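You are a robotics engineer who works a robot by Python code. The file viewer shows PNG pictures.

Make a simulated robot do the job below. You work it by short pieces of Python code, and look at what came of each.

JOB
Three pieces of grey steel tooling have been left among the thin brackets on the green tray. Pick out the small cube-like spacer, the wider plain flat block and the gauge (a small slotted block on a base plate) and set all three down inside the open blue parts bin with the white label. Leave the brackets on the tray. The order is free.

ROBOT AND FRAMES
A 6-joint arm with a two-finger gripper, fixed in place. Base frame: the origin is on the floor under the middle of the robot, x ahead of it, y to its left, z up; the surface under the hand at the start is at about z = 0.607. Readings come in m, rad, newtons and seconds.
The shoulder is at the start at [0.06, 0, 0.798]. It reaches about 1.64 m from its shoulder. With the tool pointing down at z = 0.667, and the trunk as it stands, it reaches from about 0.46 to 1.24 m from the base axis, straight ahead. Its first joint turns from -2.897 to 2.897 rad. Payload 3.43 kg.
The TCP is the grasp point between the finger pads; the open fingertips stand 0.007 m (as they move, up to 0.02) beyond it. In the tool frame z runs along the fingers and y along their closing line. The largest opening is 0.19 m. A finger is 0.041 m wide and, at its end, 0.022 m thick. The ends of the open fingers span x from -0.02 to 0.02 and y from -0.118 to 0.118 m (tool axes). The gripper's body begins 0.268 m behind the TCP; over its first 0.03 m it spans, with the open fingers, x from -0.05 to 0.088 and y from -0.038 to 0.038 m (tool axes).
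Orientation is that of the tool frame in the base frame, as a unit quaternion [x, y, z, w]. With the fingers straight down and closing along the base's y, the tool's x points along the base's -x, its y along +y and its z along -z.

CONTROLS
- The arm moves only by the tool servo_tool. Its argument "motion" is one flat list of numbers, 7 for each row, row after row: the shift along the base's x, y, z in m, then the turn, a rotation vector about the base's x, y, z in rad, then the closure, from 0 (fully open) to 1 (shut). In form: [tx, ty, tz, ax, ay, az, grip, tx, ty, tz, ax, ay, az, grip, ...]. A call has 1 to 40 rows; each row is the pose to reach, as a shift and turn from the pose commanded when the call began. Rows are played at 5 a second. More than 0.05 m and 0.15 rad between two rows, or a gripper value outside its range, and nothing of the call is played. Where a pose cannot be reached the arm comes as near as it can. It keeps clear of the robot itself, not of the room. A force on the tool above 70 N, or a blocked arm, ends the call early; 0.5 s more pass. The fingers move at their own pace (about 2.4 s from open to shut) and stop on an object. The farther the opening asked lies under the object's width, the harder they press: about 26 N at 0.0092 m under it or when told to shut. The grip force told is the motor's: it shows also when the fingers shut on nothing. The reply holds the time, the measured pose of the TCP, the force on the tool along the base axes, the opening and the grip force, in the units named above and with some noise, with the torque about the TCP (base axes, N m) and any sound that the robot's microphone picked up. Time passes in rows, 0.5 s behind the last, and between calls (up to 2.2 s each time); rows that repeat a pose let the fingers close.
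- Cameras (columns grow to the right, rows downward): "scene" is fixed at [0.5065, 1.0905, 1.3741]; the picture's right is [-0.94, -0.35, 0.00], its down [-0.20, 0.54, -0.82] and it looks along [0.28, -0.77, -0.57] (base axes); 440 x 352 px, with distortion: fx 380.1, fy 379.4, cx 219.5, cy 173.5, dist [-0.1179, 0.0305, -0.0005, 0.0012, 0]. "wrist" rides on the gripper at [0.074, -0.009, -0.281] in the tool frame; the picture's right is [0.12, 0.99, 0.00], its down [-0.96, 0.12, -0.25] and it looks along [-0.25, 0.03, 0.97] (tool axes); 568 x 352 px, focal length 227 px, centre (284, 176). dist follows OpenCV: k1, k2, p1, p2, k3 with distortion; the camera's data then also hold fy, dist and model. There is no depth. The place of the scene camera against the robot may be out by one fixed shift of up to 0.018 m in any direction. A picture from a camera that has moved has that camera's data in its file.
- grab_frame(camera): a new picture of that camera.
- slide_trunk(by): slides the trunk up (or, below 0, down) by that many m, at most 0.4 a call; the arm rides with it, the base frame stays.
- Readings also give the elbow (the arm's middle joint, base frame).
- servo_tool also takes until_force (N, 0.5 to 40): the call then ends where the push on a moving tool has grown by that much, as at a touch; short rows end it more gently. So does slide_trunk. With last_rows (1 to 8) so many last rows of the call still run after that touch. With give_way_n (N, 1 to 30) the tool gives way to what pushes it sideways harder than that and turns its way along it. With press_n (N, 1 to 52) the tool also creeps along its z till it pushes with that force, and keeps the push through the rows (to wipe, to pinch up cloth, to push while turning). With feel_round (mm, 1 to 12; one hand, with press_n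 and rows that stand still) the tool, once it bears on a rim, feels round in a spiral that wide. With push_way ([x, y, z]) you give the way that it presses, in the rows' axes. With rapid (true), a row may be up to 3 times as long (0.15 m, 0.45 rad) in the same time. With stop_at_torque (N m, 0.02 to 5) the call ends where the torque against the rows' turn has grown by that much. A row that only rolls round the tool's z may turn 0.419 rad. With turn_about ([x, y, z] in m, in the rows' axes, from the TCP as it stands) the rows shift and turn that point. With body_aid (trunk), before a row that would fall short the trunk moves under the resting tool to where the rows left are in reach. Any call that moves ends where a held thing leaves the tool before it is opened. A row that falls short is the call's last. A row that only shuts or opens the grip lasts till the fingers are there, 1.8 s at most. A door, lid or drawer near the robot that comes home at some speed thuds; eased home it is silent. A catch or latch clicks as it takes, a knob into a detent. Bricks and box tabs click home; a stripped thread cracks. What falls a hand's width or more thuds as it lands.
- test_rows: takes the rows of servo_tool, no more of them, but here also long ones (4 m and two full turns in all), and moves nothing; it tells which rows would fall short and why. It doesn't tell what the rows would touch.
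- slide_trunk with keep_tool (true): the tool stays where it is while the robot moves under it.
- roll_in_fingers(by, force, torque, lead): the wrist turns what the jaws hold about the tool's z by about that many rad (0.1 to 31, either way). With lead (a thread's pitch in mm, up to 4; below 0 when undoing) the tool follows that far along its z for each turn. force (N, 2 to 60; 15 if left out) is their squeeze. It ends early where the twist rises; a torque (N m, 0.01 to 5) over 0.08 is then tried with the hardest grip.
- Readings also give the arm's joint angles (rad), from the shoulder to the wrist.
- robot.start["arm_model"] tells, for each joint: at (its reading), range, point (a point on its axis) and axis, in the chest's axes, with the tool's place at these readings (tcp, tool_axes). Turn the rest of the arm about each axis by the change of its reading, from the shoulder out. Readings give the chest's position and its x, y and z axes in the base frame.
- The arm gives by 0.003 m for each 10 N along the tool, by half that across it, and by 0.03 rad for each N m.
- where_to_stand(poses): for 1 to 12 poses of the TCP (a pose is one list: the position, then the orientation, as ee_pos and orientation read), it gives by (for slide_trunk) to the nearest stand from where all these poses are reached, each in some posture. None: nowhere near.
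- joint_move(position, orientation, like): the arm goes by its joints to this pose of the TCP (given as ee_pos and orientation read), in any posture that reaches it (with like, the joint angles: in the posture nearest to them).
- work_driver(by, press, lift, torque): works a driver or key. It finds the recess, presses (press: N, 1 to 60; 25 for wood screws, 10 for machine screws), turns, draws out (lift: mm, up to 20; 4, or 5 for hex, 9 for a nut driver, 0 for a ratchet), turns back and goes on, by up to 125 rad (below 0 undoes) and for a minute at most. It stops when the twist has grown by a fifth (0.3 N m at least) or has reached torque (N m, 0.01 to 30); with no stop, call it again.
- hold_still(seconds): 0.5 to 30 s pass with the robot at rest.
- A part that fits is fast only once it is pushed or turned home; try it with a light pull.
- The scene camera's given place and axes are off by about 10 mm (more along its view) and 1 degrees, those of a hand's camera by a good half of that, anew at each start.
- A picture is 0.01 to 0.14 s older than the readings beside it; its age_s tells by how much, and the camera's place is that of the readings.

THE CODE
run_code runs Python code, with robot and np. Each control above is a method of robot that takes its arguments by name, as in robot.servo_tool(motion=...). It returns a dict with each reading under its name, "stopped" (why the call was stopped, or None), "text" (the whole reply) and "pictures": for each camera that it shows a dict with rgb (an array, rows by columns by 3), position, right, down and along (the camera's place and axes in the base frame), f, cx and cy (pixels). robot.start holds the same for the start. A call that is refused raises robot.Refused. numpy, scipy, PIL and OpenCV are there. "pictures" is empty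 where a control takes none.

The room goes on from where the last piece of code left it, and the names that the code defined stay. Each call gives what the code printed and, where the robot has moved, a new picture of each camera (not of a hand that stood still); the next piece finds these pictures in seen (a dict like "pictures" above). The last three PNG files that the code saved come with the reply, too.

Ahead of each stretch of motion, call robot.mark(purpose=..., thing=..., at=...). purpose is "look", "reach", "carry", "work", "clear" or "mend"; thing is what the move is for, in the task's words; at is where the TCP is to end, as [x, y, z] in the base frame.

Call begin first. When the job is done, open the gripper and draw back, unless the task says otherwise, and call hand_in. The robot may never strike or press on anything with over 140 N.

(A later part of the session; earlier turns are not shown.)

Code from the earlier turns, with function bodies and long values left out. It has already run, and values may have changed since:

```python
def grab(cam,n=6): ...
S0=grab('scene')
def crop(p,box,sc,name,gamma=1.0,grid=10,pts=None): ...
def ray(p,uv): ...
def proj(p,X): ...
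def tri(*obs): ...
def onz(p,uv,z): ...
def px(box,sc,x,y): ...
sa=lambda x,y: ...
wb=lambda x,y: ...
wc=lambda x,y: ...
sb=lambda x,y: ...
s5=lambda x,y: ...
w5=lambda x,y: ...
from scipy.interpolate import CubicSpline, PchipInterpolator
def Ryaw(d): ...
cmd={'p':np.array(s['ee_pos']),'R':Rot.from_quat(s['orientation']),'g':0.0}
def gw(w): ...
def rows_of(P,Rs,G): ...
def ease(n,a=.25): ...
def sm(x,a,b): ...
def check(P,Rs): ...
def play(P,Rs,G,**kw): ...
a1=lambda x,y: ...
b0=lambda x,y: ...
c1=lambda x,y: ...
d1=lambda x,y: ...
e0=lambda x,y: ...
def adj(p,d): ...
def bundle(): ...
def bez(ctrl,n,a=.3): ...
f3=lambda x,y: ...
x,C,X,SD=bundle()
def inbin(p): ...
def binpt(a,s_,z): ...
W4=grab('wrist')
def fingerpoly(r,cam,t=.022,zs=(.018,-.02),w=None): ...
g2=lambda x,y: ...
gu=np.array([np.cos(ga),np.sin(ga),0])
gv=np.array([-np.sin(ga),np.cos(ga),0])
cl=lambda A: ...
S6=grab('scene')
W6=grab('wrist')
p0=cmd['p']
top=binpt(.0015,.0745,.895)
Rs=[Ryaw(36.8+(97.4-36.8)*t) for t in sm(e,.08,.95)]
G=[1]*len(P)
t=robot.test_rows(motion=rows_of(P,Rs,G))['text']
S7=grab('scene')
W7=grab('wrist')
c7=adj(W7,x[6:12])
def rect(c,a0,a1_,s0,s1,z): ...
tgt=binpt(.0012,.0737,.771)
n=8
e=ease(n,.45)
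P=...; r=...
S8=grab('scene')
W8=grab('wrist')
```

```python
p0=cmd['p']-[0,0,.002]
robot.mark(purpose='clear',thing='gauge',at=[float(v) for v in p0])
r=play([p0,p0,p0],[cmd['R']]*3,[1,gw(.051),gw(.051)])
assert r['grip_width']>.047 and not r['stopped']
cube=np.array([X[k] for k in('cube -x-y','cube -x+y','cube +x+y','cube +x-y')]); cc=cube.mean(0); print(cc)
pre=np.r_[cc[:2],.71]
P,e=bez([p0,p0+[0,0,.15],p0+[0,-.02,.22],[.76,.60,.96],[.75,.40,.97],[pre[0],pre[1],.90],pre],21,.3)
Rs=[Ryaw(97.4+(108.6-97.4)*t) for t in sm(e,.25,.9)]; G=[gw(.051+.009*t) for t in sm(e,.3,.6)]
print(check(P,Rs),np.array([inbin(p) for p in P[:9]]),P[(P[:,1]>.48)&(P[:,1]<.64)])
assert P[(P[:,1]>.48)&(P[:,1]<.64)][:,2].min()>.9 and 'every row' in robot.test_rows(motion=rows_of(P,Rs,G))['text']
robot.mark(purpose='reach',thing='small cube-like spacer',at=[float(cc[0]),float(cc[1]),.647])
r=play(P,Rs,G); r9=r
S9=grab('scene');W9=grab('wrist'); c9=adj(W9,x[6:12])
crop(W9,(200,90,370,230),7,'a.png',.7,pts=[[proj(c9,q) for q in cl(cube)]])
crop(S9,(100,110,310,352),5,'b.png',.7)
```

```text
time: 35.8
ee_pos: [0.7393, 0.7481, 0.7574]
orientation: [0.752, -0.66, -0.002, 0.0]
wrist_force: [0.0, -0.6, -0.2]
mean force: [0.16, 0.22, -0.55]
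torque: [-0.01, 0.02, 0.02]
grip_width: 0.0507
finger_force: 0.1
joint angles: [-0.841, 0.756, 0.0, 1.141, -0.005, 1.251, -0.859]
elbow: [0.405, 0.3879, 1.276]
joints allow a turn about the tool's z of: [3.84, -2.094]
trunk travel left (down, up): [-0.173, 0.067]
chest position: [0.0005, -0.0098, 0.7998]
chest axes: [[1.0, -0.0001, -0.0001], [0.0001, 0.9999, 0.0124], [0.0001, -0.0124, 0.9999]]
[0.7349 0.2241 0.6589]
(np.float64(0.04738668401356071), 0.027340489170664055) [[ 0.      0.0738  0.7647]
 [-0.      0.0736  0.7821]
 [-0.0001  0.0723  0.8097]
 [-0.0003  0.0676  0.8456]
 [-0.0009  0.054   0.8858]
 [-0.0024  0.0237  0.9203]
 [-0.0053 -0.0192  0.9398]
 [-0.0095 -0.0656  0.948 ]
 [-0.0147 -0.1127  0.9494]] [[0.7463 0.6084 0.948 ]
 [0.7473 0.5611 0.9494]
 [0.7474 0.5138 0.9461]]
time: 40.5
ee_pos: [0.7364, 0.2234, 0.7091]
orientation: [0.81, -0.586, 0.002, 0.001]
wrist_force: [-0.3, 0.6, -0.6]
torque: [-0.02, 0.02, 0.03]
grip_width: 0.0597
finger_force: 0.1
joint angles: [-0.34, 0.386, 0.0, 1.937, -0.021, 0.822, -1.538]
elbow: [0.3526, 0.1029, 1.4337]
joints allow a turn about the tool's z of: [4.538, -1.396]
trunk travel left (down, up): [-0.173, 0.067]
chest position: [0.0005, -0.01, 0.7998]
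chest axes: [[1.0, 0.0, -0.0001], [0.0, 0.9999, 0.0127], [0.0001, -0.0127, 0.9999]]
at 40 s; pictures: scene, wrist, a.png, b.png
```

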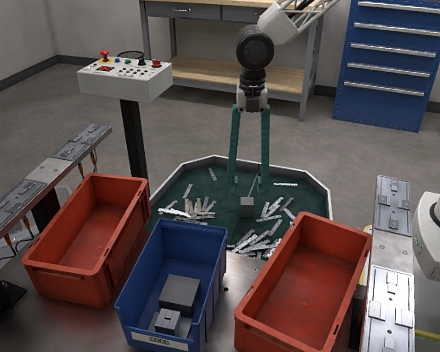

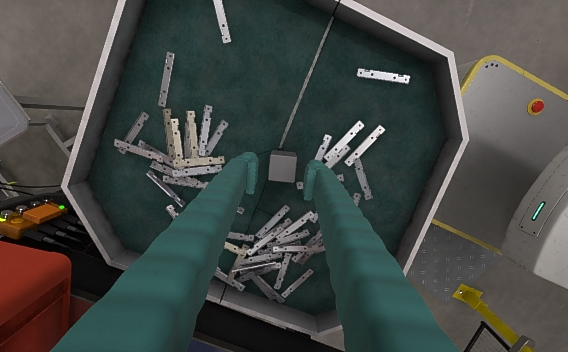

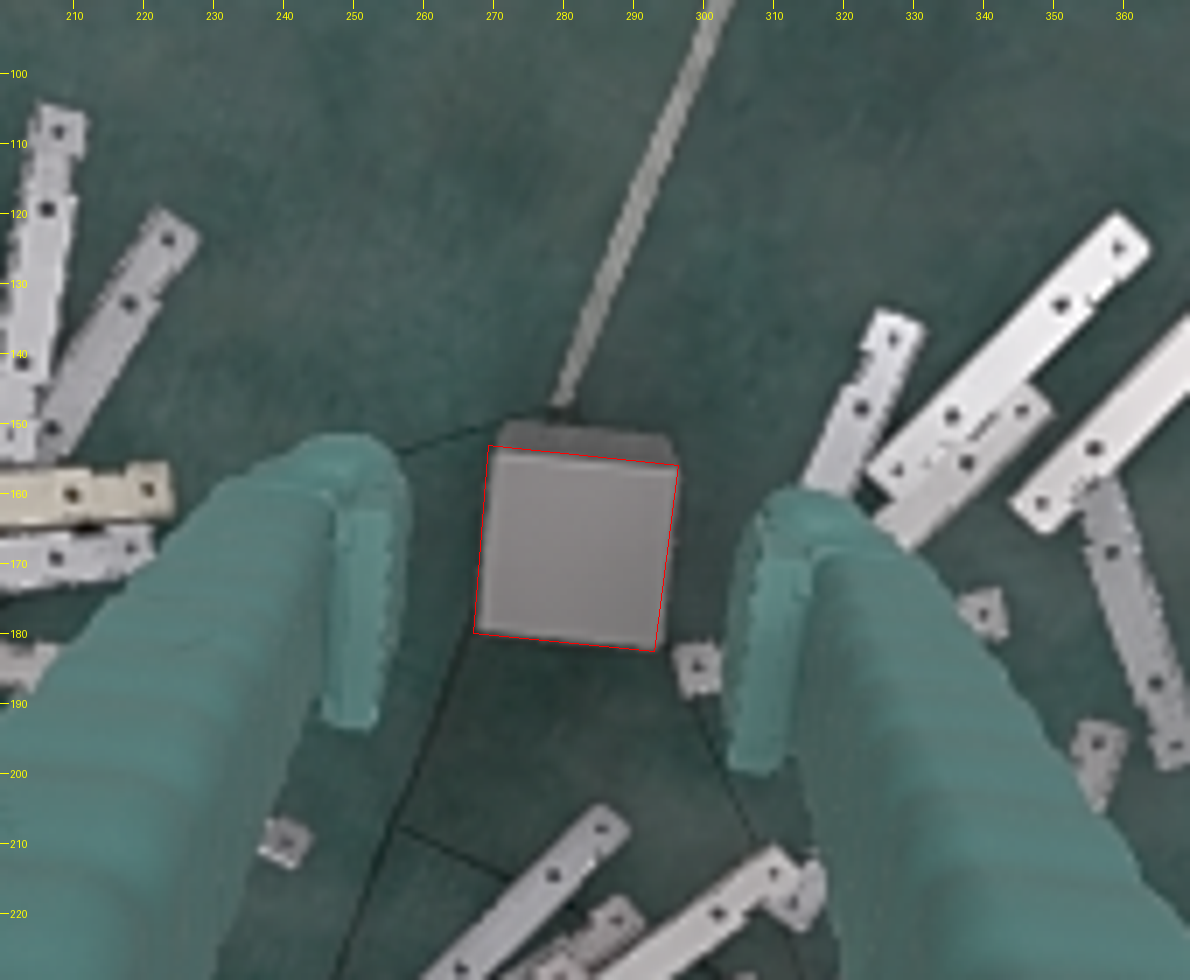

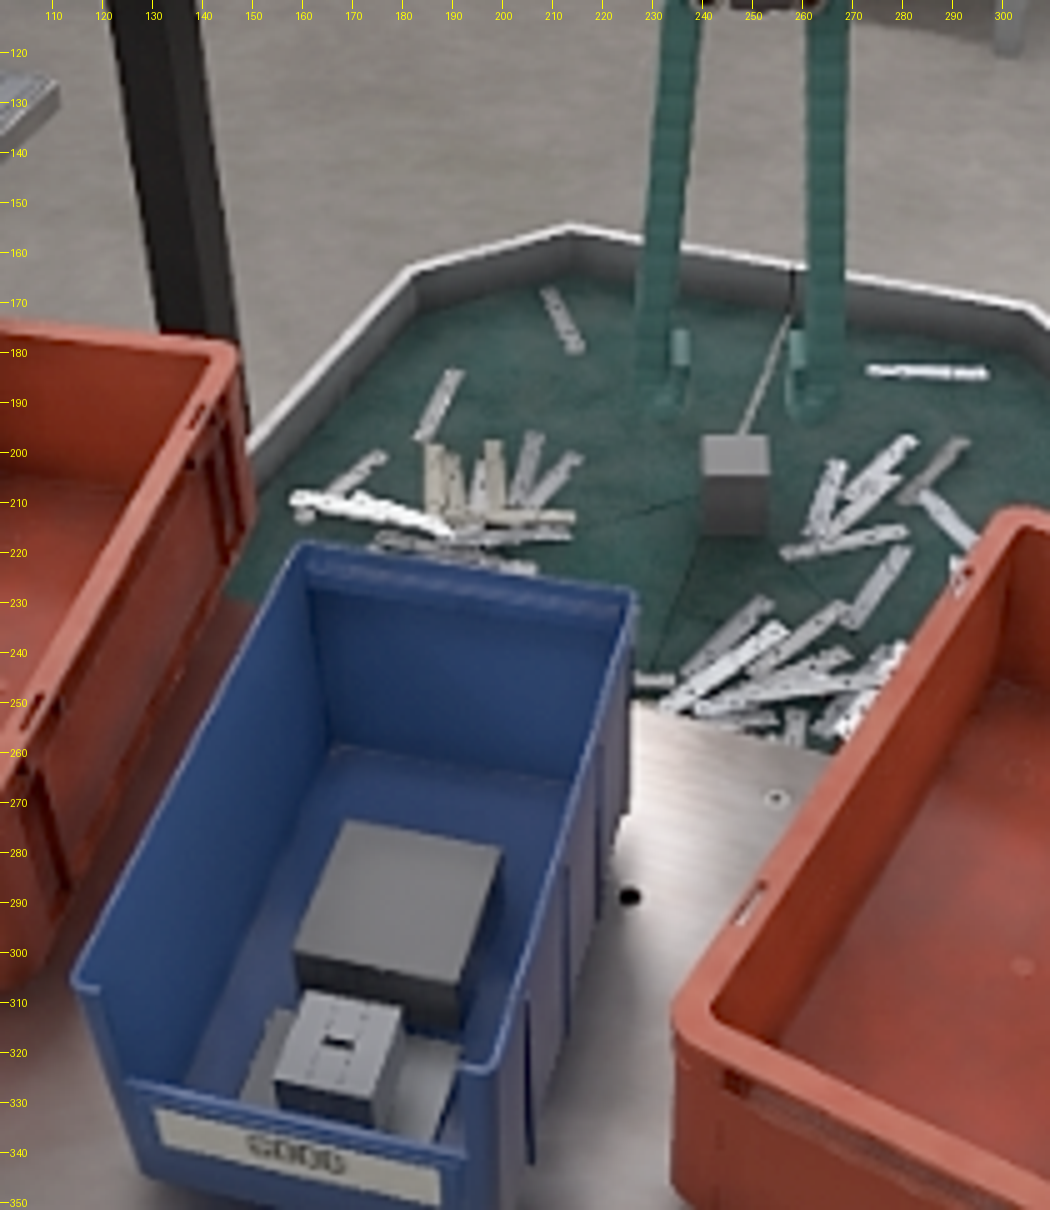

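```python
tgt=np.r_[cc[:2]+[-.001,.0005],.648]
robot.mark(purpose='reach',thing='small cube-like spacer',at=[float(v) for v in tgt])
n=6;e=ease(n,.45)
P=[cmd['p']+(tgt-cmd['p'])*t for t in e]+[tgt]*2; G=[cmd['g']]*n+[1,1]
r=play(P,[Ryaw(108.6)]*len(P),G); r10=r
S10=grab('scene');W10=grab('wrist')
crop(W10,(200,110,360,240),6,'a.png',.7)
crop(S10,(220,160,300,235),10,'b.png',.7)
# inner edge of the ledge on the bin's back wall, from two earlier views
c4=adj(W4,x[6:12])
for z in(.81,.82,.83,.84):
    print(z,inbin(onz(c4,px((140,60),4,118,400),z)),inbin(onz(c7,px((200,20),6,600,98),z)),inbin(onz(C['W3'],f3(284,300),z)),inbin(onz(C['S'],sb(620,175),z)))
```

```text
time: 43.3
ee_pos: [0.7336, 0.226, 0.6469]
orientation: [0.812, -0.584, -0.001, 0.0]
wrist_force: [-2.8, 2.6, 0.0]
mean force: [-2.92, 1.01, -0.19]
torque: [0.02, -0.02, -0.01]
grip_width: 0.04
finger_force: 26.1
joint angles: [-0.339, 0.442, 0.0, 1.991, -0.016, 0.712, -1.541]
elbow: [0.3882, 0.1166, 1.4173]
joints allow a turn about the tool's z of: [4.538, -1.396]
trunk travel left (down, up): [-0.173, 0.067]
chest position: [0.0004, -0.01, 0.7997]
chest axes: [[1.0, 0.0003, 0.0], [-0.0003, 0.9999, 0.0126], [0.0, -0.0126, 0.9999]]
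0.81 [-0.0183 -0.1138  0.81  ] [-0.0025 -0.1106  0.81  ] [-0.0378 -0.1137  0.81  ] [ 0.0055 -0.1324  0.81  ]
0.82 [-0.0206 -0.1088  0.82  ] [-0.0023 -0.1075  0.82  ] [-0.0387 -0.1108  0.82  ] [ 0.0022 -0.1222  0.82  ]
0.83 [-0.023  -0.1039  0.83  ] [-0.0021 -0.1043  0.83  ] [-0.0395 -0.1079  0.83  ] [-0.001  -0.1119  0.83  ]
0.84 [-0.0254 -0.0989  0.84  ] [-0.0018 -0.1011  0.84  ] [-0.0403 -0.105   0.84  ] [-0.0043 -0.1017  0.84  ]
at 43 s; pictures: scene, wrist, a.png, b.png
```

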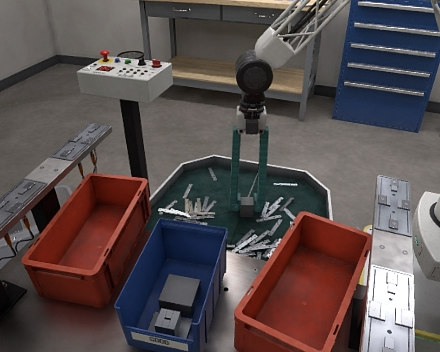

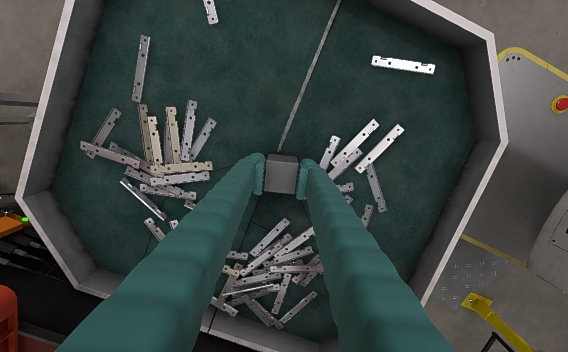

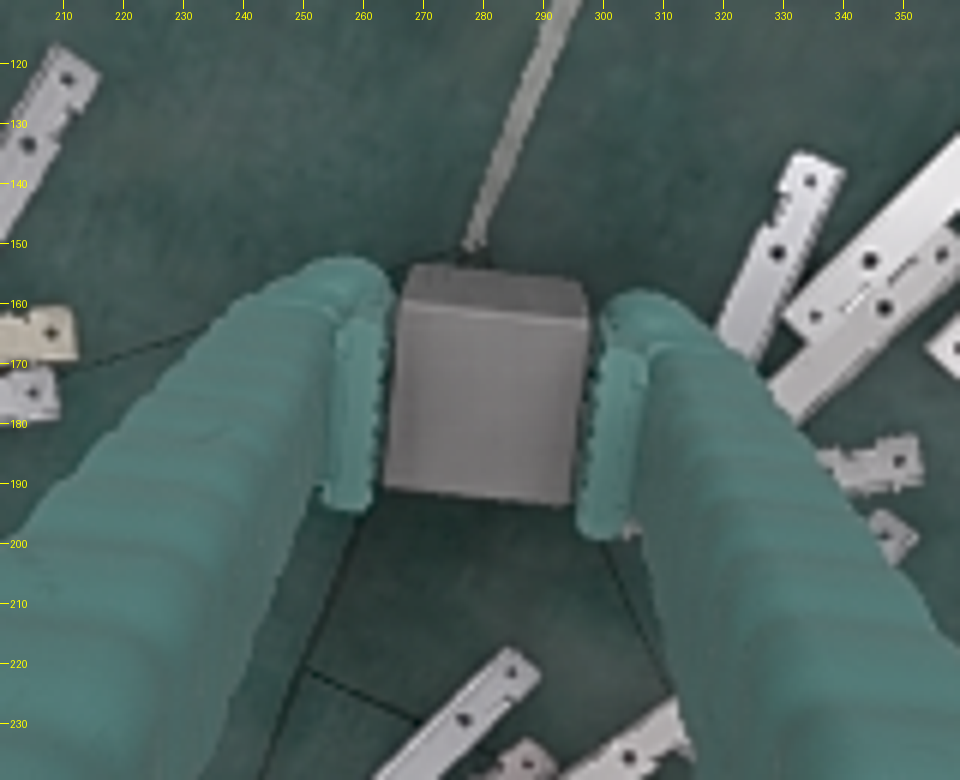

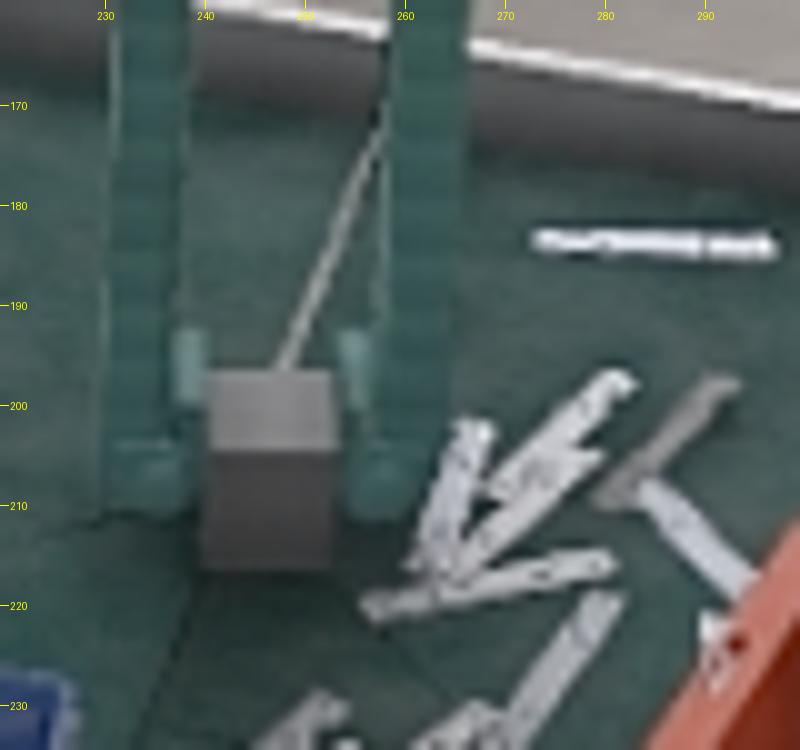

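```python
p0=cmd['p']; end=binpt(.0012,-.0695,.776)
wp=np.array([p0,p0+[0,.002,.045],[.741,.285,.82],[.751,.43,.925],[.757,.555,.94],binpt(.001,-.070,.895),binpt(.001,-.066,.85),binpt(.0012,-.069,.81),end])
u=np.r_[0,np.cumsum(np.linalg.norm(np.diff(wp,axis=0),axis=1))]; cs=CubicSpline(u,wp,bc_type=((1,[0,0,1]),(1,[0,0,-1])))
n=26; t=np.linspace(0,1,2001); v=np.sin(np.minimum(1,t/.25)*np.pi/2)*np.interp(t,[0,.42,.65,.88,1],[1,1,.55,.35,0]); c=np.cumsum(v); c/=c[-1]; e=np.interp(np.arange(1,n+1)/n,t,c)
P=cs(e*u[-1]); Rs=[Ryaw(108.6+(97.4-108.6)*t) for t in sm(e,.08,.65)]; G=[1]*n
print(np.array([inbin(p) for p in P]),check(P,Rs),robot.test_rows(motion=rows_of(P,Rs,G))['text'])
```

```text
[[-0.0712 -0.4446  0.653 ]
 [-0.0712 -0.4444  0.6677]
 [-0.071  -0.4429  0.691 ]
 [-0.0696 -0.4371  0.7213]
 [-0.0663 -0.4249  0.7559]
 [-0.0614 -0.4059  0.7915]
 [-0.0555 -0.3816  0.825 ]
 [-0.0494 -0.3535  0.8545]
 [-0.043  -0.3222  0.8803]
 [-0.0363 -0.2878  0.9026]
 [-0.0293 -0.2506  0.9216]
 [-0.0221 -0.2129  0.9367]
 [-0.0155 -0.1771  0.9454]
 [-0.0097 -0.1443  0.9459]
 [-0.0051 -0.1152  0.9381]
 [-0.0016 -0.0914  0.9235]
 [ 0.0004 -0.0752  0.9054]
 [ 0.0012 -0.0672  0.8854]
 [ 0.0011 -0.0654  0.8649]
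 [ 0.001  -0.0663  0.8455]
 [ 0.0011 -0.0678  0.8278]
 [ 0.0012 -0.0689  0.8116]
 [ 0.0012 -0.0694  0.7967]
 [ 0.0012 -0.0695  0.7852]
 [ 0.0012 -0.0695  0.7783]
 [ 0.0012 -0.0695  0.776 ]] (np.float64(0.042340920671710365), 0.031160088668781536) every row is in reach
at 43 s; pictures: scene, wrist
```

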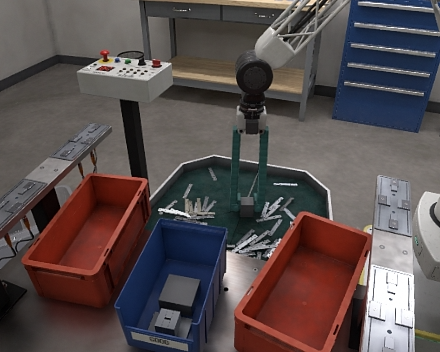

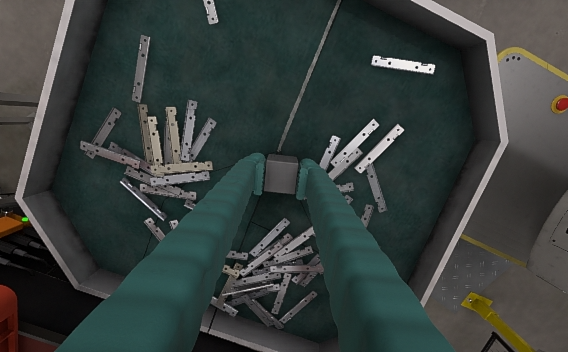

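```python
robot.mark(purpose='carry',thing='small cube-like spacer',at=[float(v) for v in binpt(.0012,-.0695,.762)])
r=play(P,Rs,G)
print(inbin(np.array(r['ee_pos'])))
if not r['stopped'] and r['wrist_force'][2]<-3.5:
    P=[end-[0,0,.0025*(i+1)] for i in range(9)]
    r=play(P,[Ryaw(97.4)]*9,[1]*9,until_force=5)
r11=r
S11=grab('scene');W11=grab('wrist')
crop(W11,(180,80,400,300),5,'a.png',.6)
crop(S11,(90,190,250,352),6,'b.png',.7)
```

```text
time: 48.8
ee_pos: [0.7602, 0.6076, 0.7751]
orientation: [0.751, -0.66, 0.001, -0.001]
wrist_force: [0.5, 0.9, -6.0]
torque: [-0.03, -0.01, -0.03]
grip_width: 0.04
finger_force: 25.3
joint angles: [-0.728, 0.614, 0.0, 1.381, -0.012, 1.15, -0.967]
elbow: [0.3966, 0.3, 1.3483]
joints allow a turn about the tool's z of: [3.84, -1.92]
trunk travel left (down, up): [-0.173, 0.067]
chest position: [0.0006, -0.0098, 0.7997]
chest axes: [[1.0, 0.0, -0.0002], [0.0, 0.9999, 0.0124], [0.0002, -0.0124, 0.9999]]
[ 0.0042 -0.0682  0.7751]
time: 50.6
ee_pos: [0.7586, 0.6072, 0.7653]
orientation: [0.751, -0.66, 0.001, -0.001]
wrist_force: [1.0, -0.6, -4.4]
torque: [0.02, 0.04, -0.01]
grip_width: 0.04
finger_force: 25.6
joint angles: [-0.728, 0.62, 0.0, 1.393, -0.012, 1.134, -0.967]
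elbow: [0.3956, 0.2993, 1.347]
joints allow a turn about the tool's z of: [3.84, -1.92]
trunk travel left (down, up): [-0.173, 0.067]
chest position: [0.0006, -0.0098, 0.7997]
chest axes: [[1.0, -0.0001, -0.0002], [0.0001, 0.9999, 0.0124], [0.0002, -0.0124, 0.9999]]
stopped in row 7: the force on the tool changed by as much as was asked; the commanded pose now lies on the row's line, as far along as the tool got
at 51 s; pictures: scene, wrist, a.png, b.png
```

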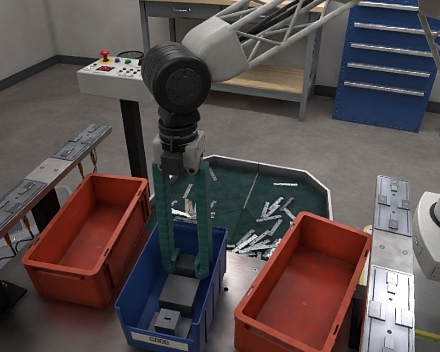

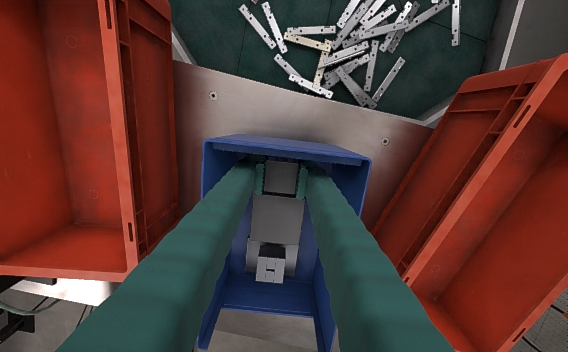

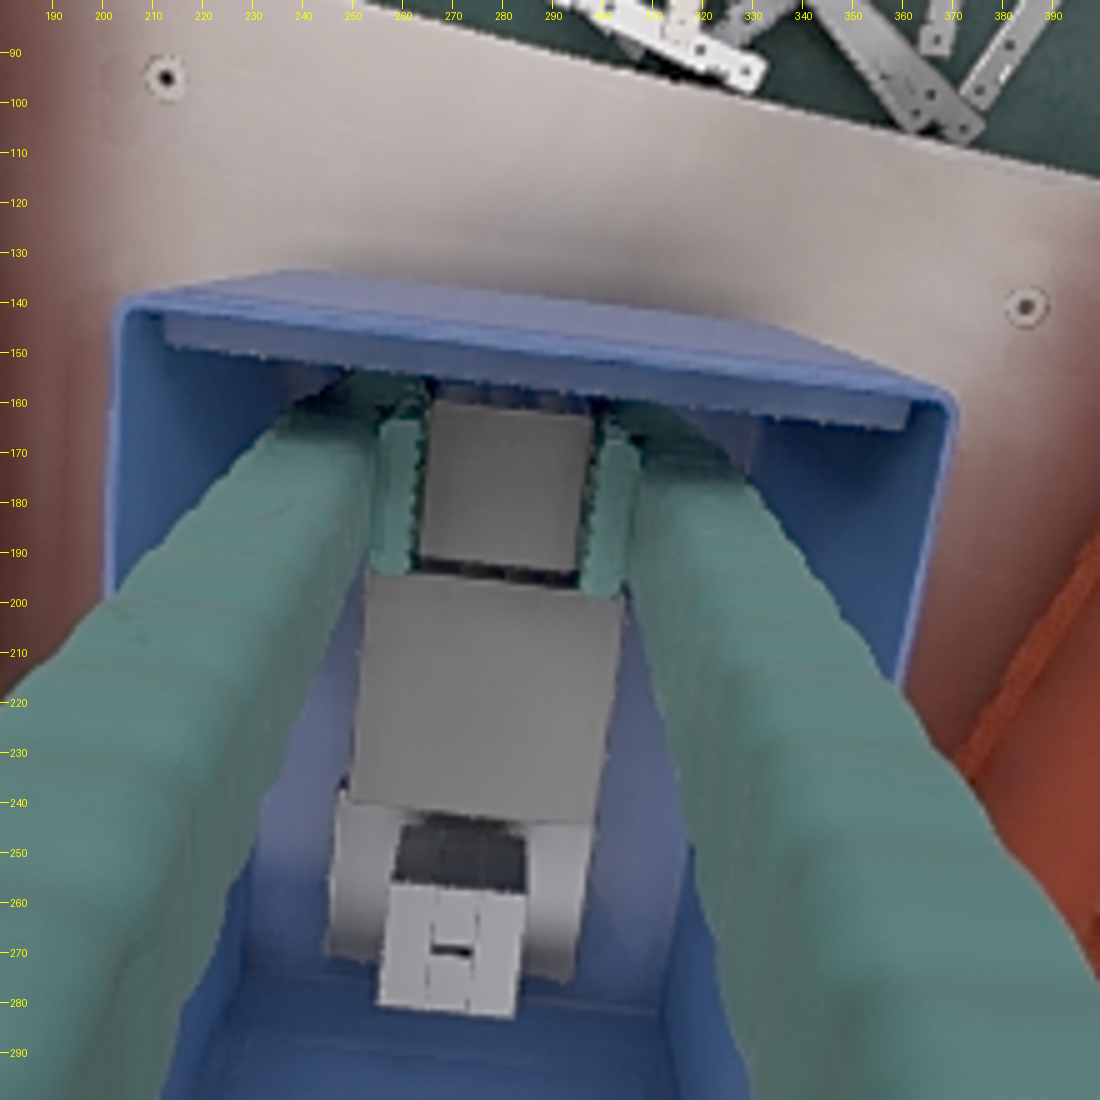

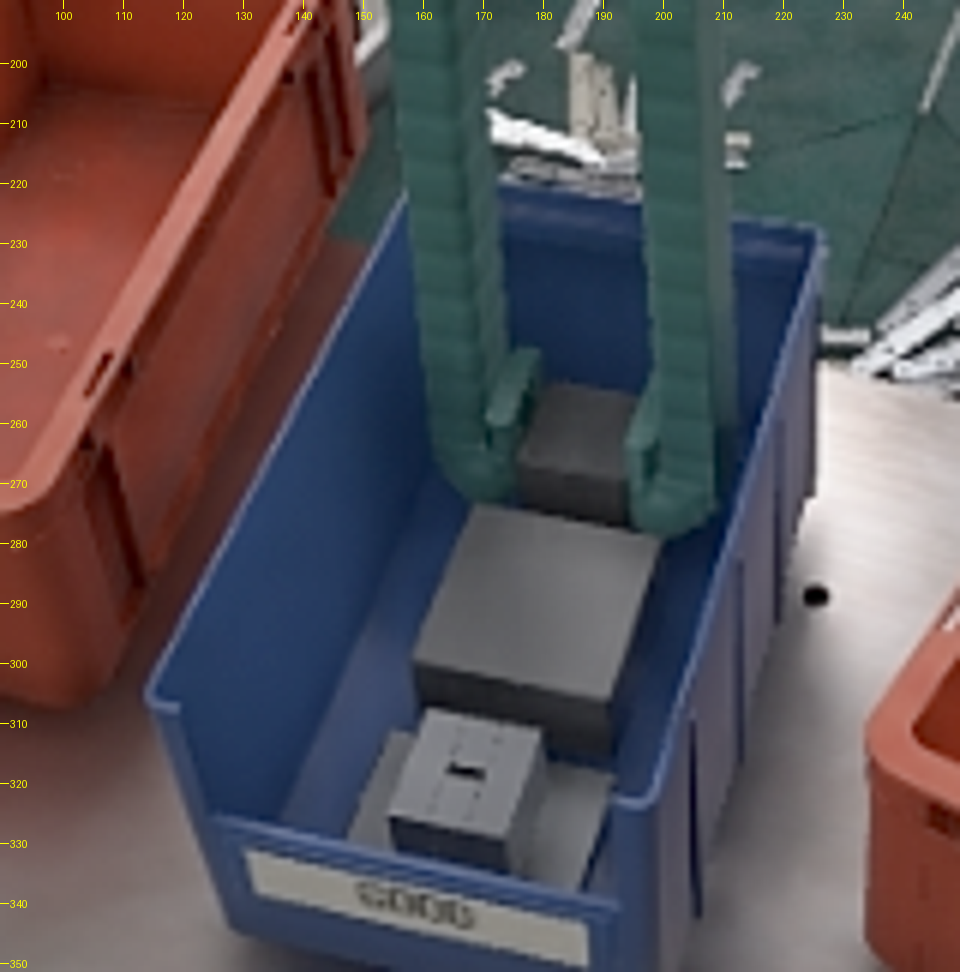

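```python
p0=cmd['p']-[0,0,.0012]; up=p0+[0,.004,.27]
robot.mark(purpose='clear',thing='small cube-like spacer',at=[float(v) for v in up])
r=play([p0,p0,p0],[cmd['R']]*3,[1,gw(.053),gw(.053)])
assert r['grip_width']>.049 and not r['stopped']
n=13;e=ease(n,.35);P=np.array([p0+(up-p0)*t for t in e]); G=[gw(.053+.137*t) for t in sm(P[:,2],.92,1.03)]
r=play(P,[cmd['R']]*n,G)
S12=grab('scene');W12=grab('wrist')
crop(W12,(180,60,400,280),5,'a.png',.6)
crop(S12,(90,140,340,352),5,'b.png',.7)
dd=np.clip(np.abs(S12['rgb'].astype(float)-S0['rgb'])*3,0,255).astype(np.uint8); crop(dd,(0,100,440,352),3,'c.png',1,0)
```

```text
time: 51.6
ee_pos: [0.7585, 0.6079, 0.764]
orientation: [0.751, -0.66, 0.0, -0.001]
wrist_force: [1.1, -0.1, -0.5]
mean force: [-0.28, -0.12, -0.17]
torque: [-0.01, 0.0, 0.0]
grip_width: 0.0531
finger_force: 0.0
joint angles: [-0.728, 0.62, 0.0, 1.393, -0.01, 1.133, -0.969]
elbow: [0.3972, 0.2977, 1.347]
joints allow a turn about the tool's z of: [3.84, -1.92]
trunk travel left (down, up): [-0.173, 0.067]
chest position: [0.0005, -0.0099, 0.7997]
chest axes: [[1.0, 0.0, -0.0001], [0.0, 0.9999, 0.0125], [0.0001, -0.0125, 0.9999]]
time: 54.9
ee_pos: [0.7589, 0.6103, 1.0348]
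orientation: [0.751, -0.66, -0.001, -0.003]
wrist_force: [1.1, -0.5, -0.3]
torque: [-0.06, 0.03, 0.0]
grip_width: 0.1885
finger_force: 0.0
joint angles: [-0.731, 0.579, 0.0, 0.934, -0.007, 1.63, -0.969]
elbow: [0.3778, 0.2849, 1.3649]
joints allow a turn about the tool's z of: [3.84, -1.92]
trunk travel left (down, up): [-0.173, 0.067]
chest position: [0.0005, -0.0098, 0.7998]
chest axes: [[1.0, 0.0, -0.0001], [0.0, 0.9999, 0.0125], [0.0001, -0.0125, 0.9999]]
at 55 s; pictures: scene, wrist, a.png, b.png, c.png
```

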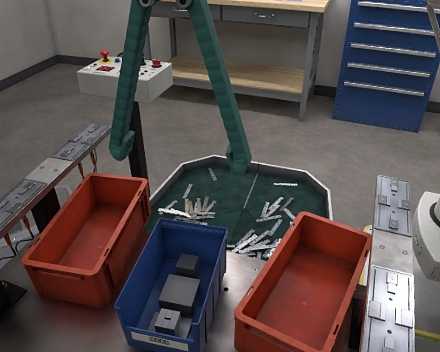

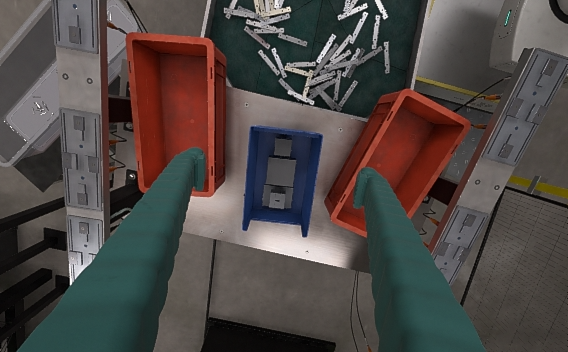

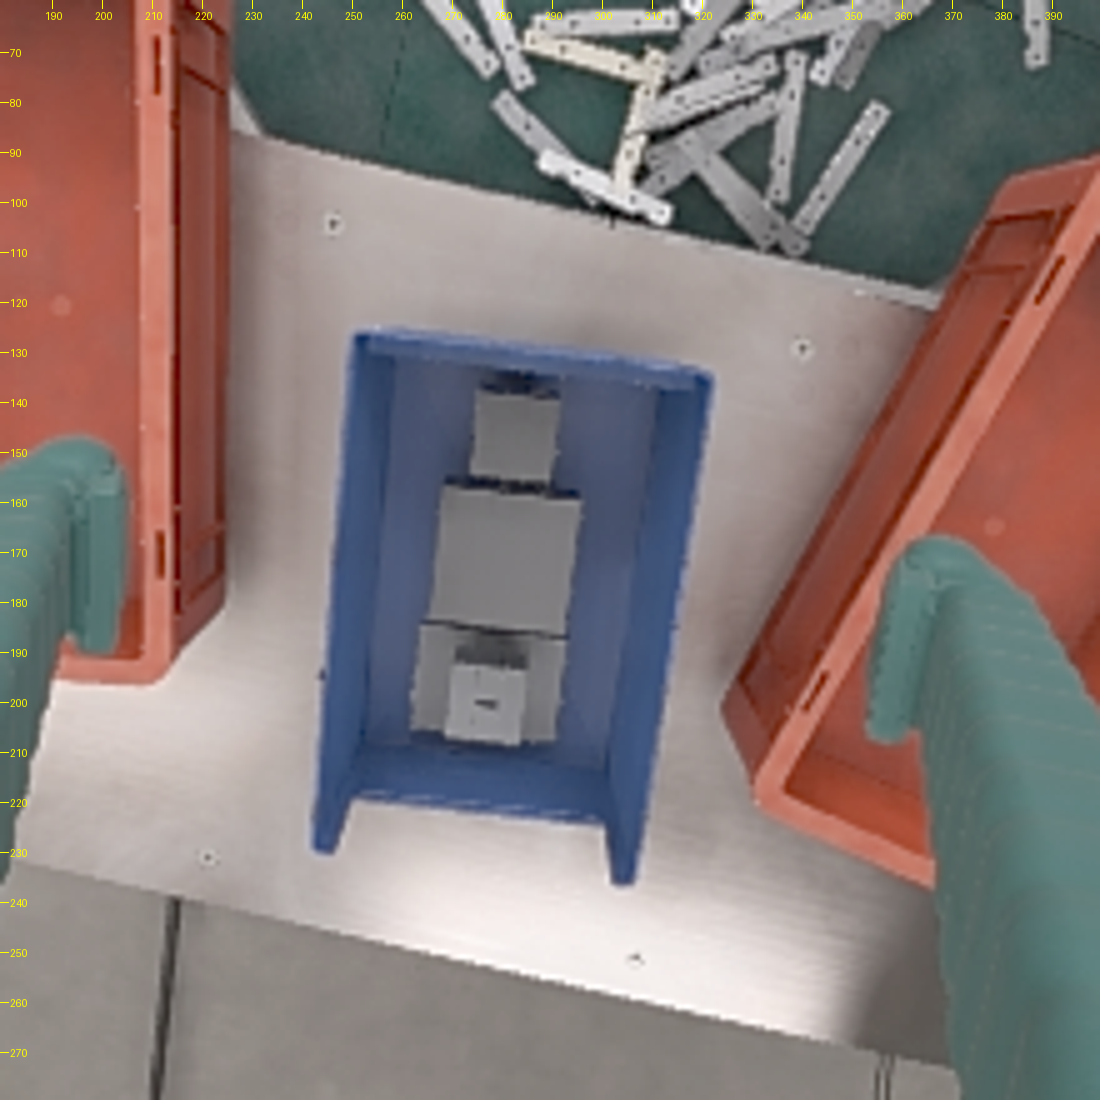

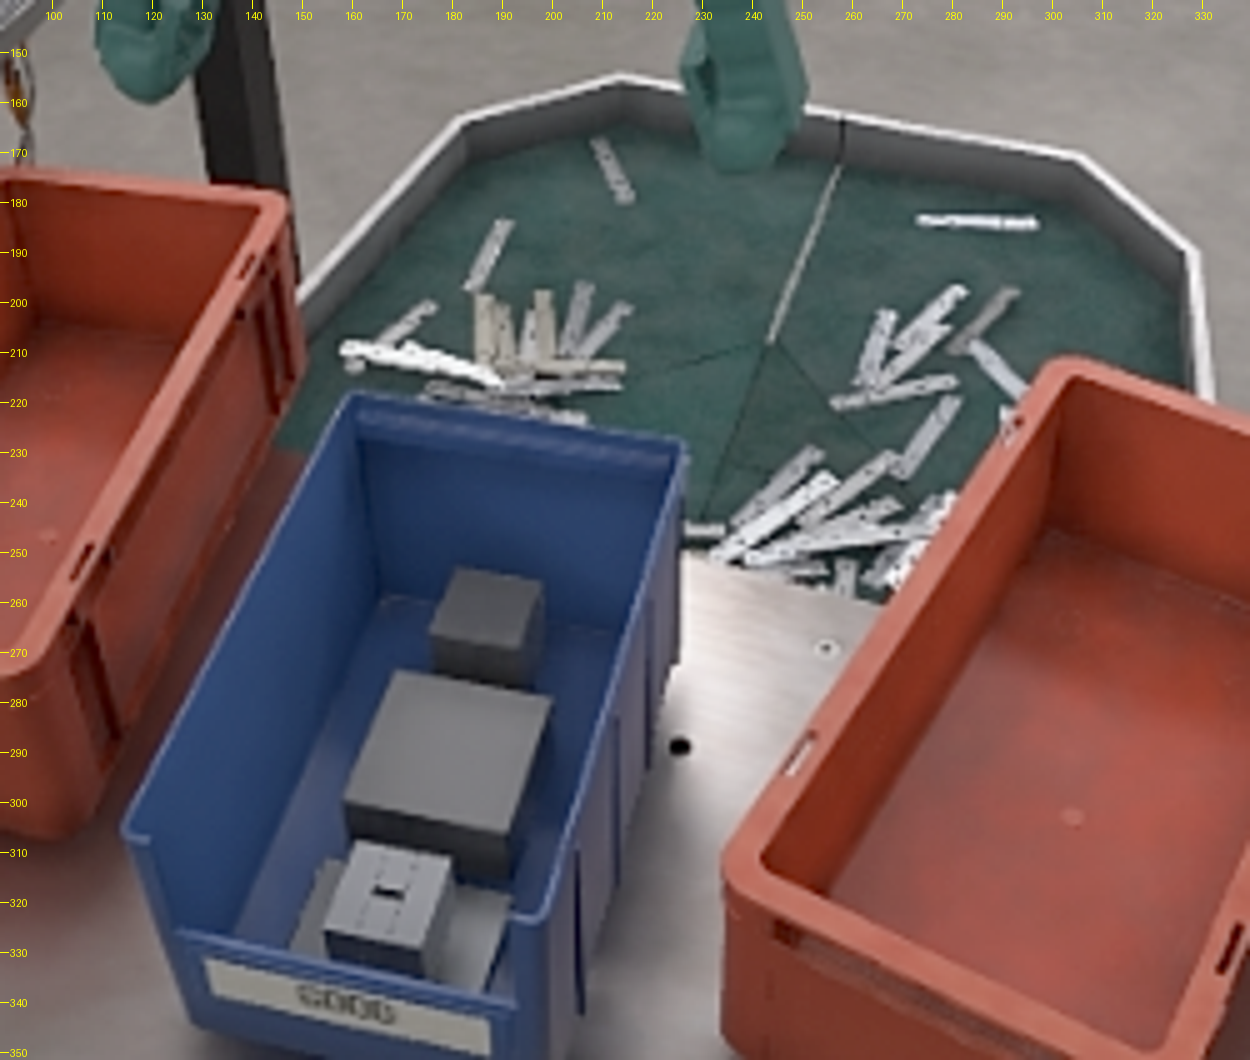

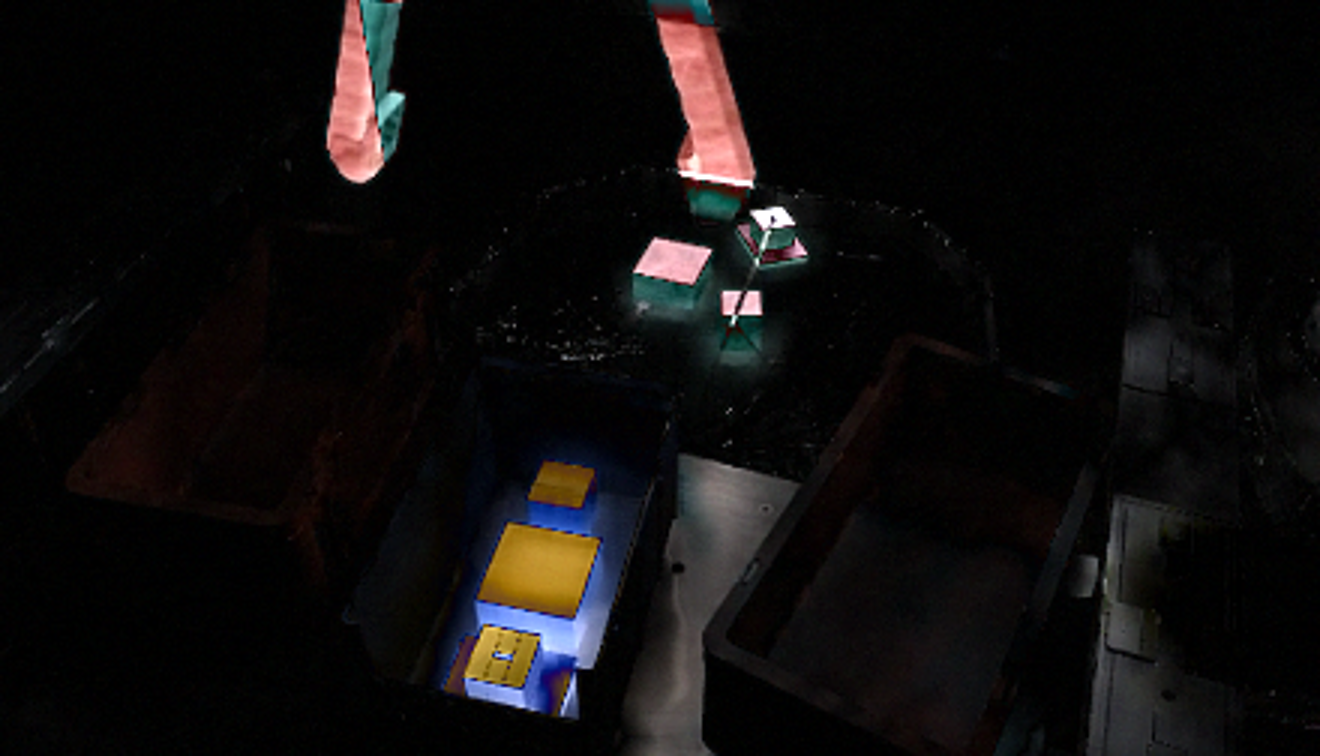

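Request:
hand_in()

```text
Handed in.
```

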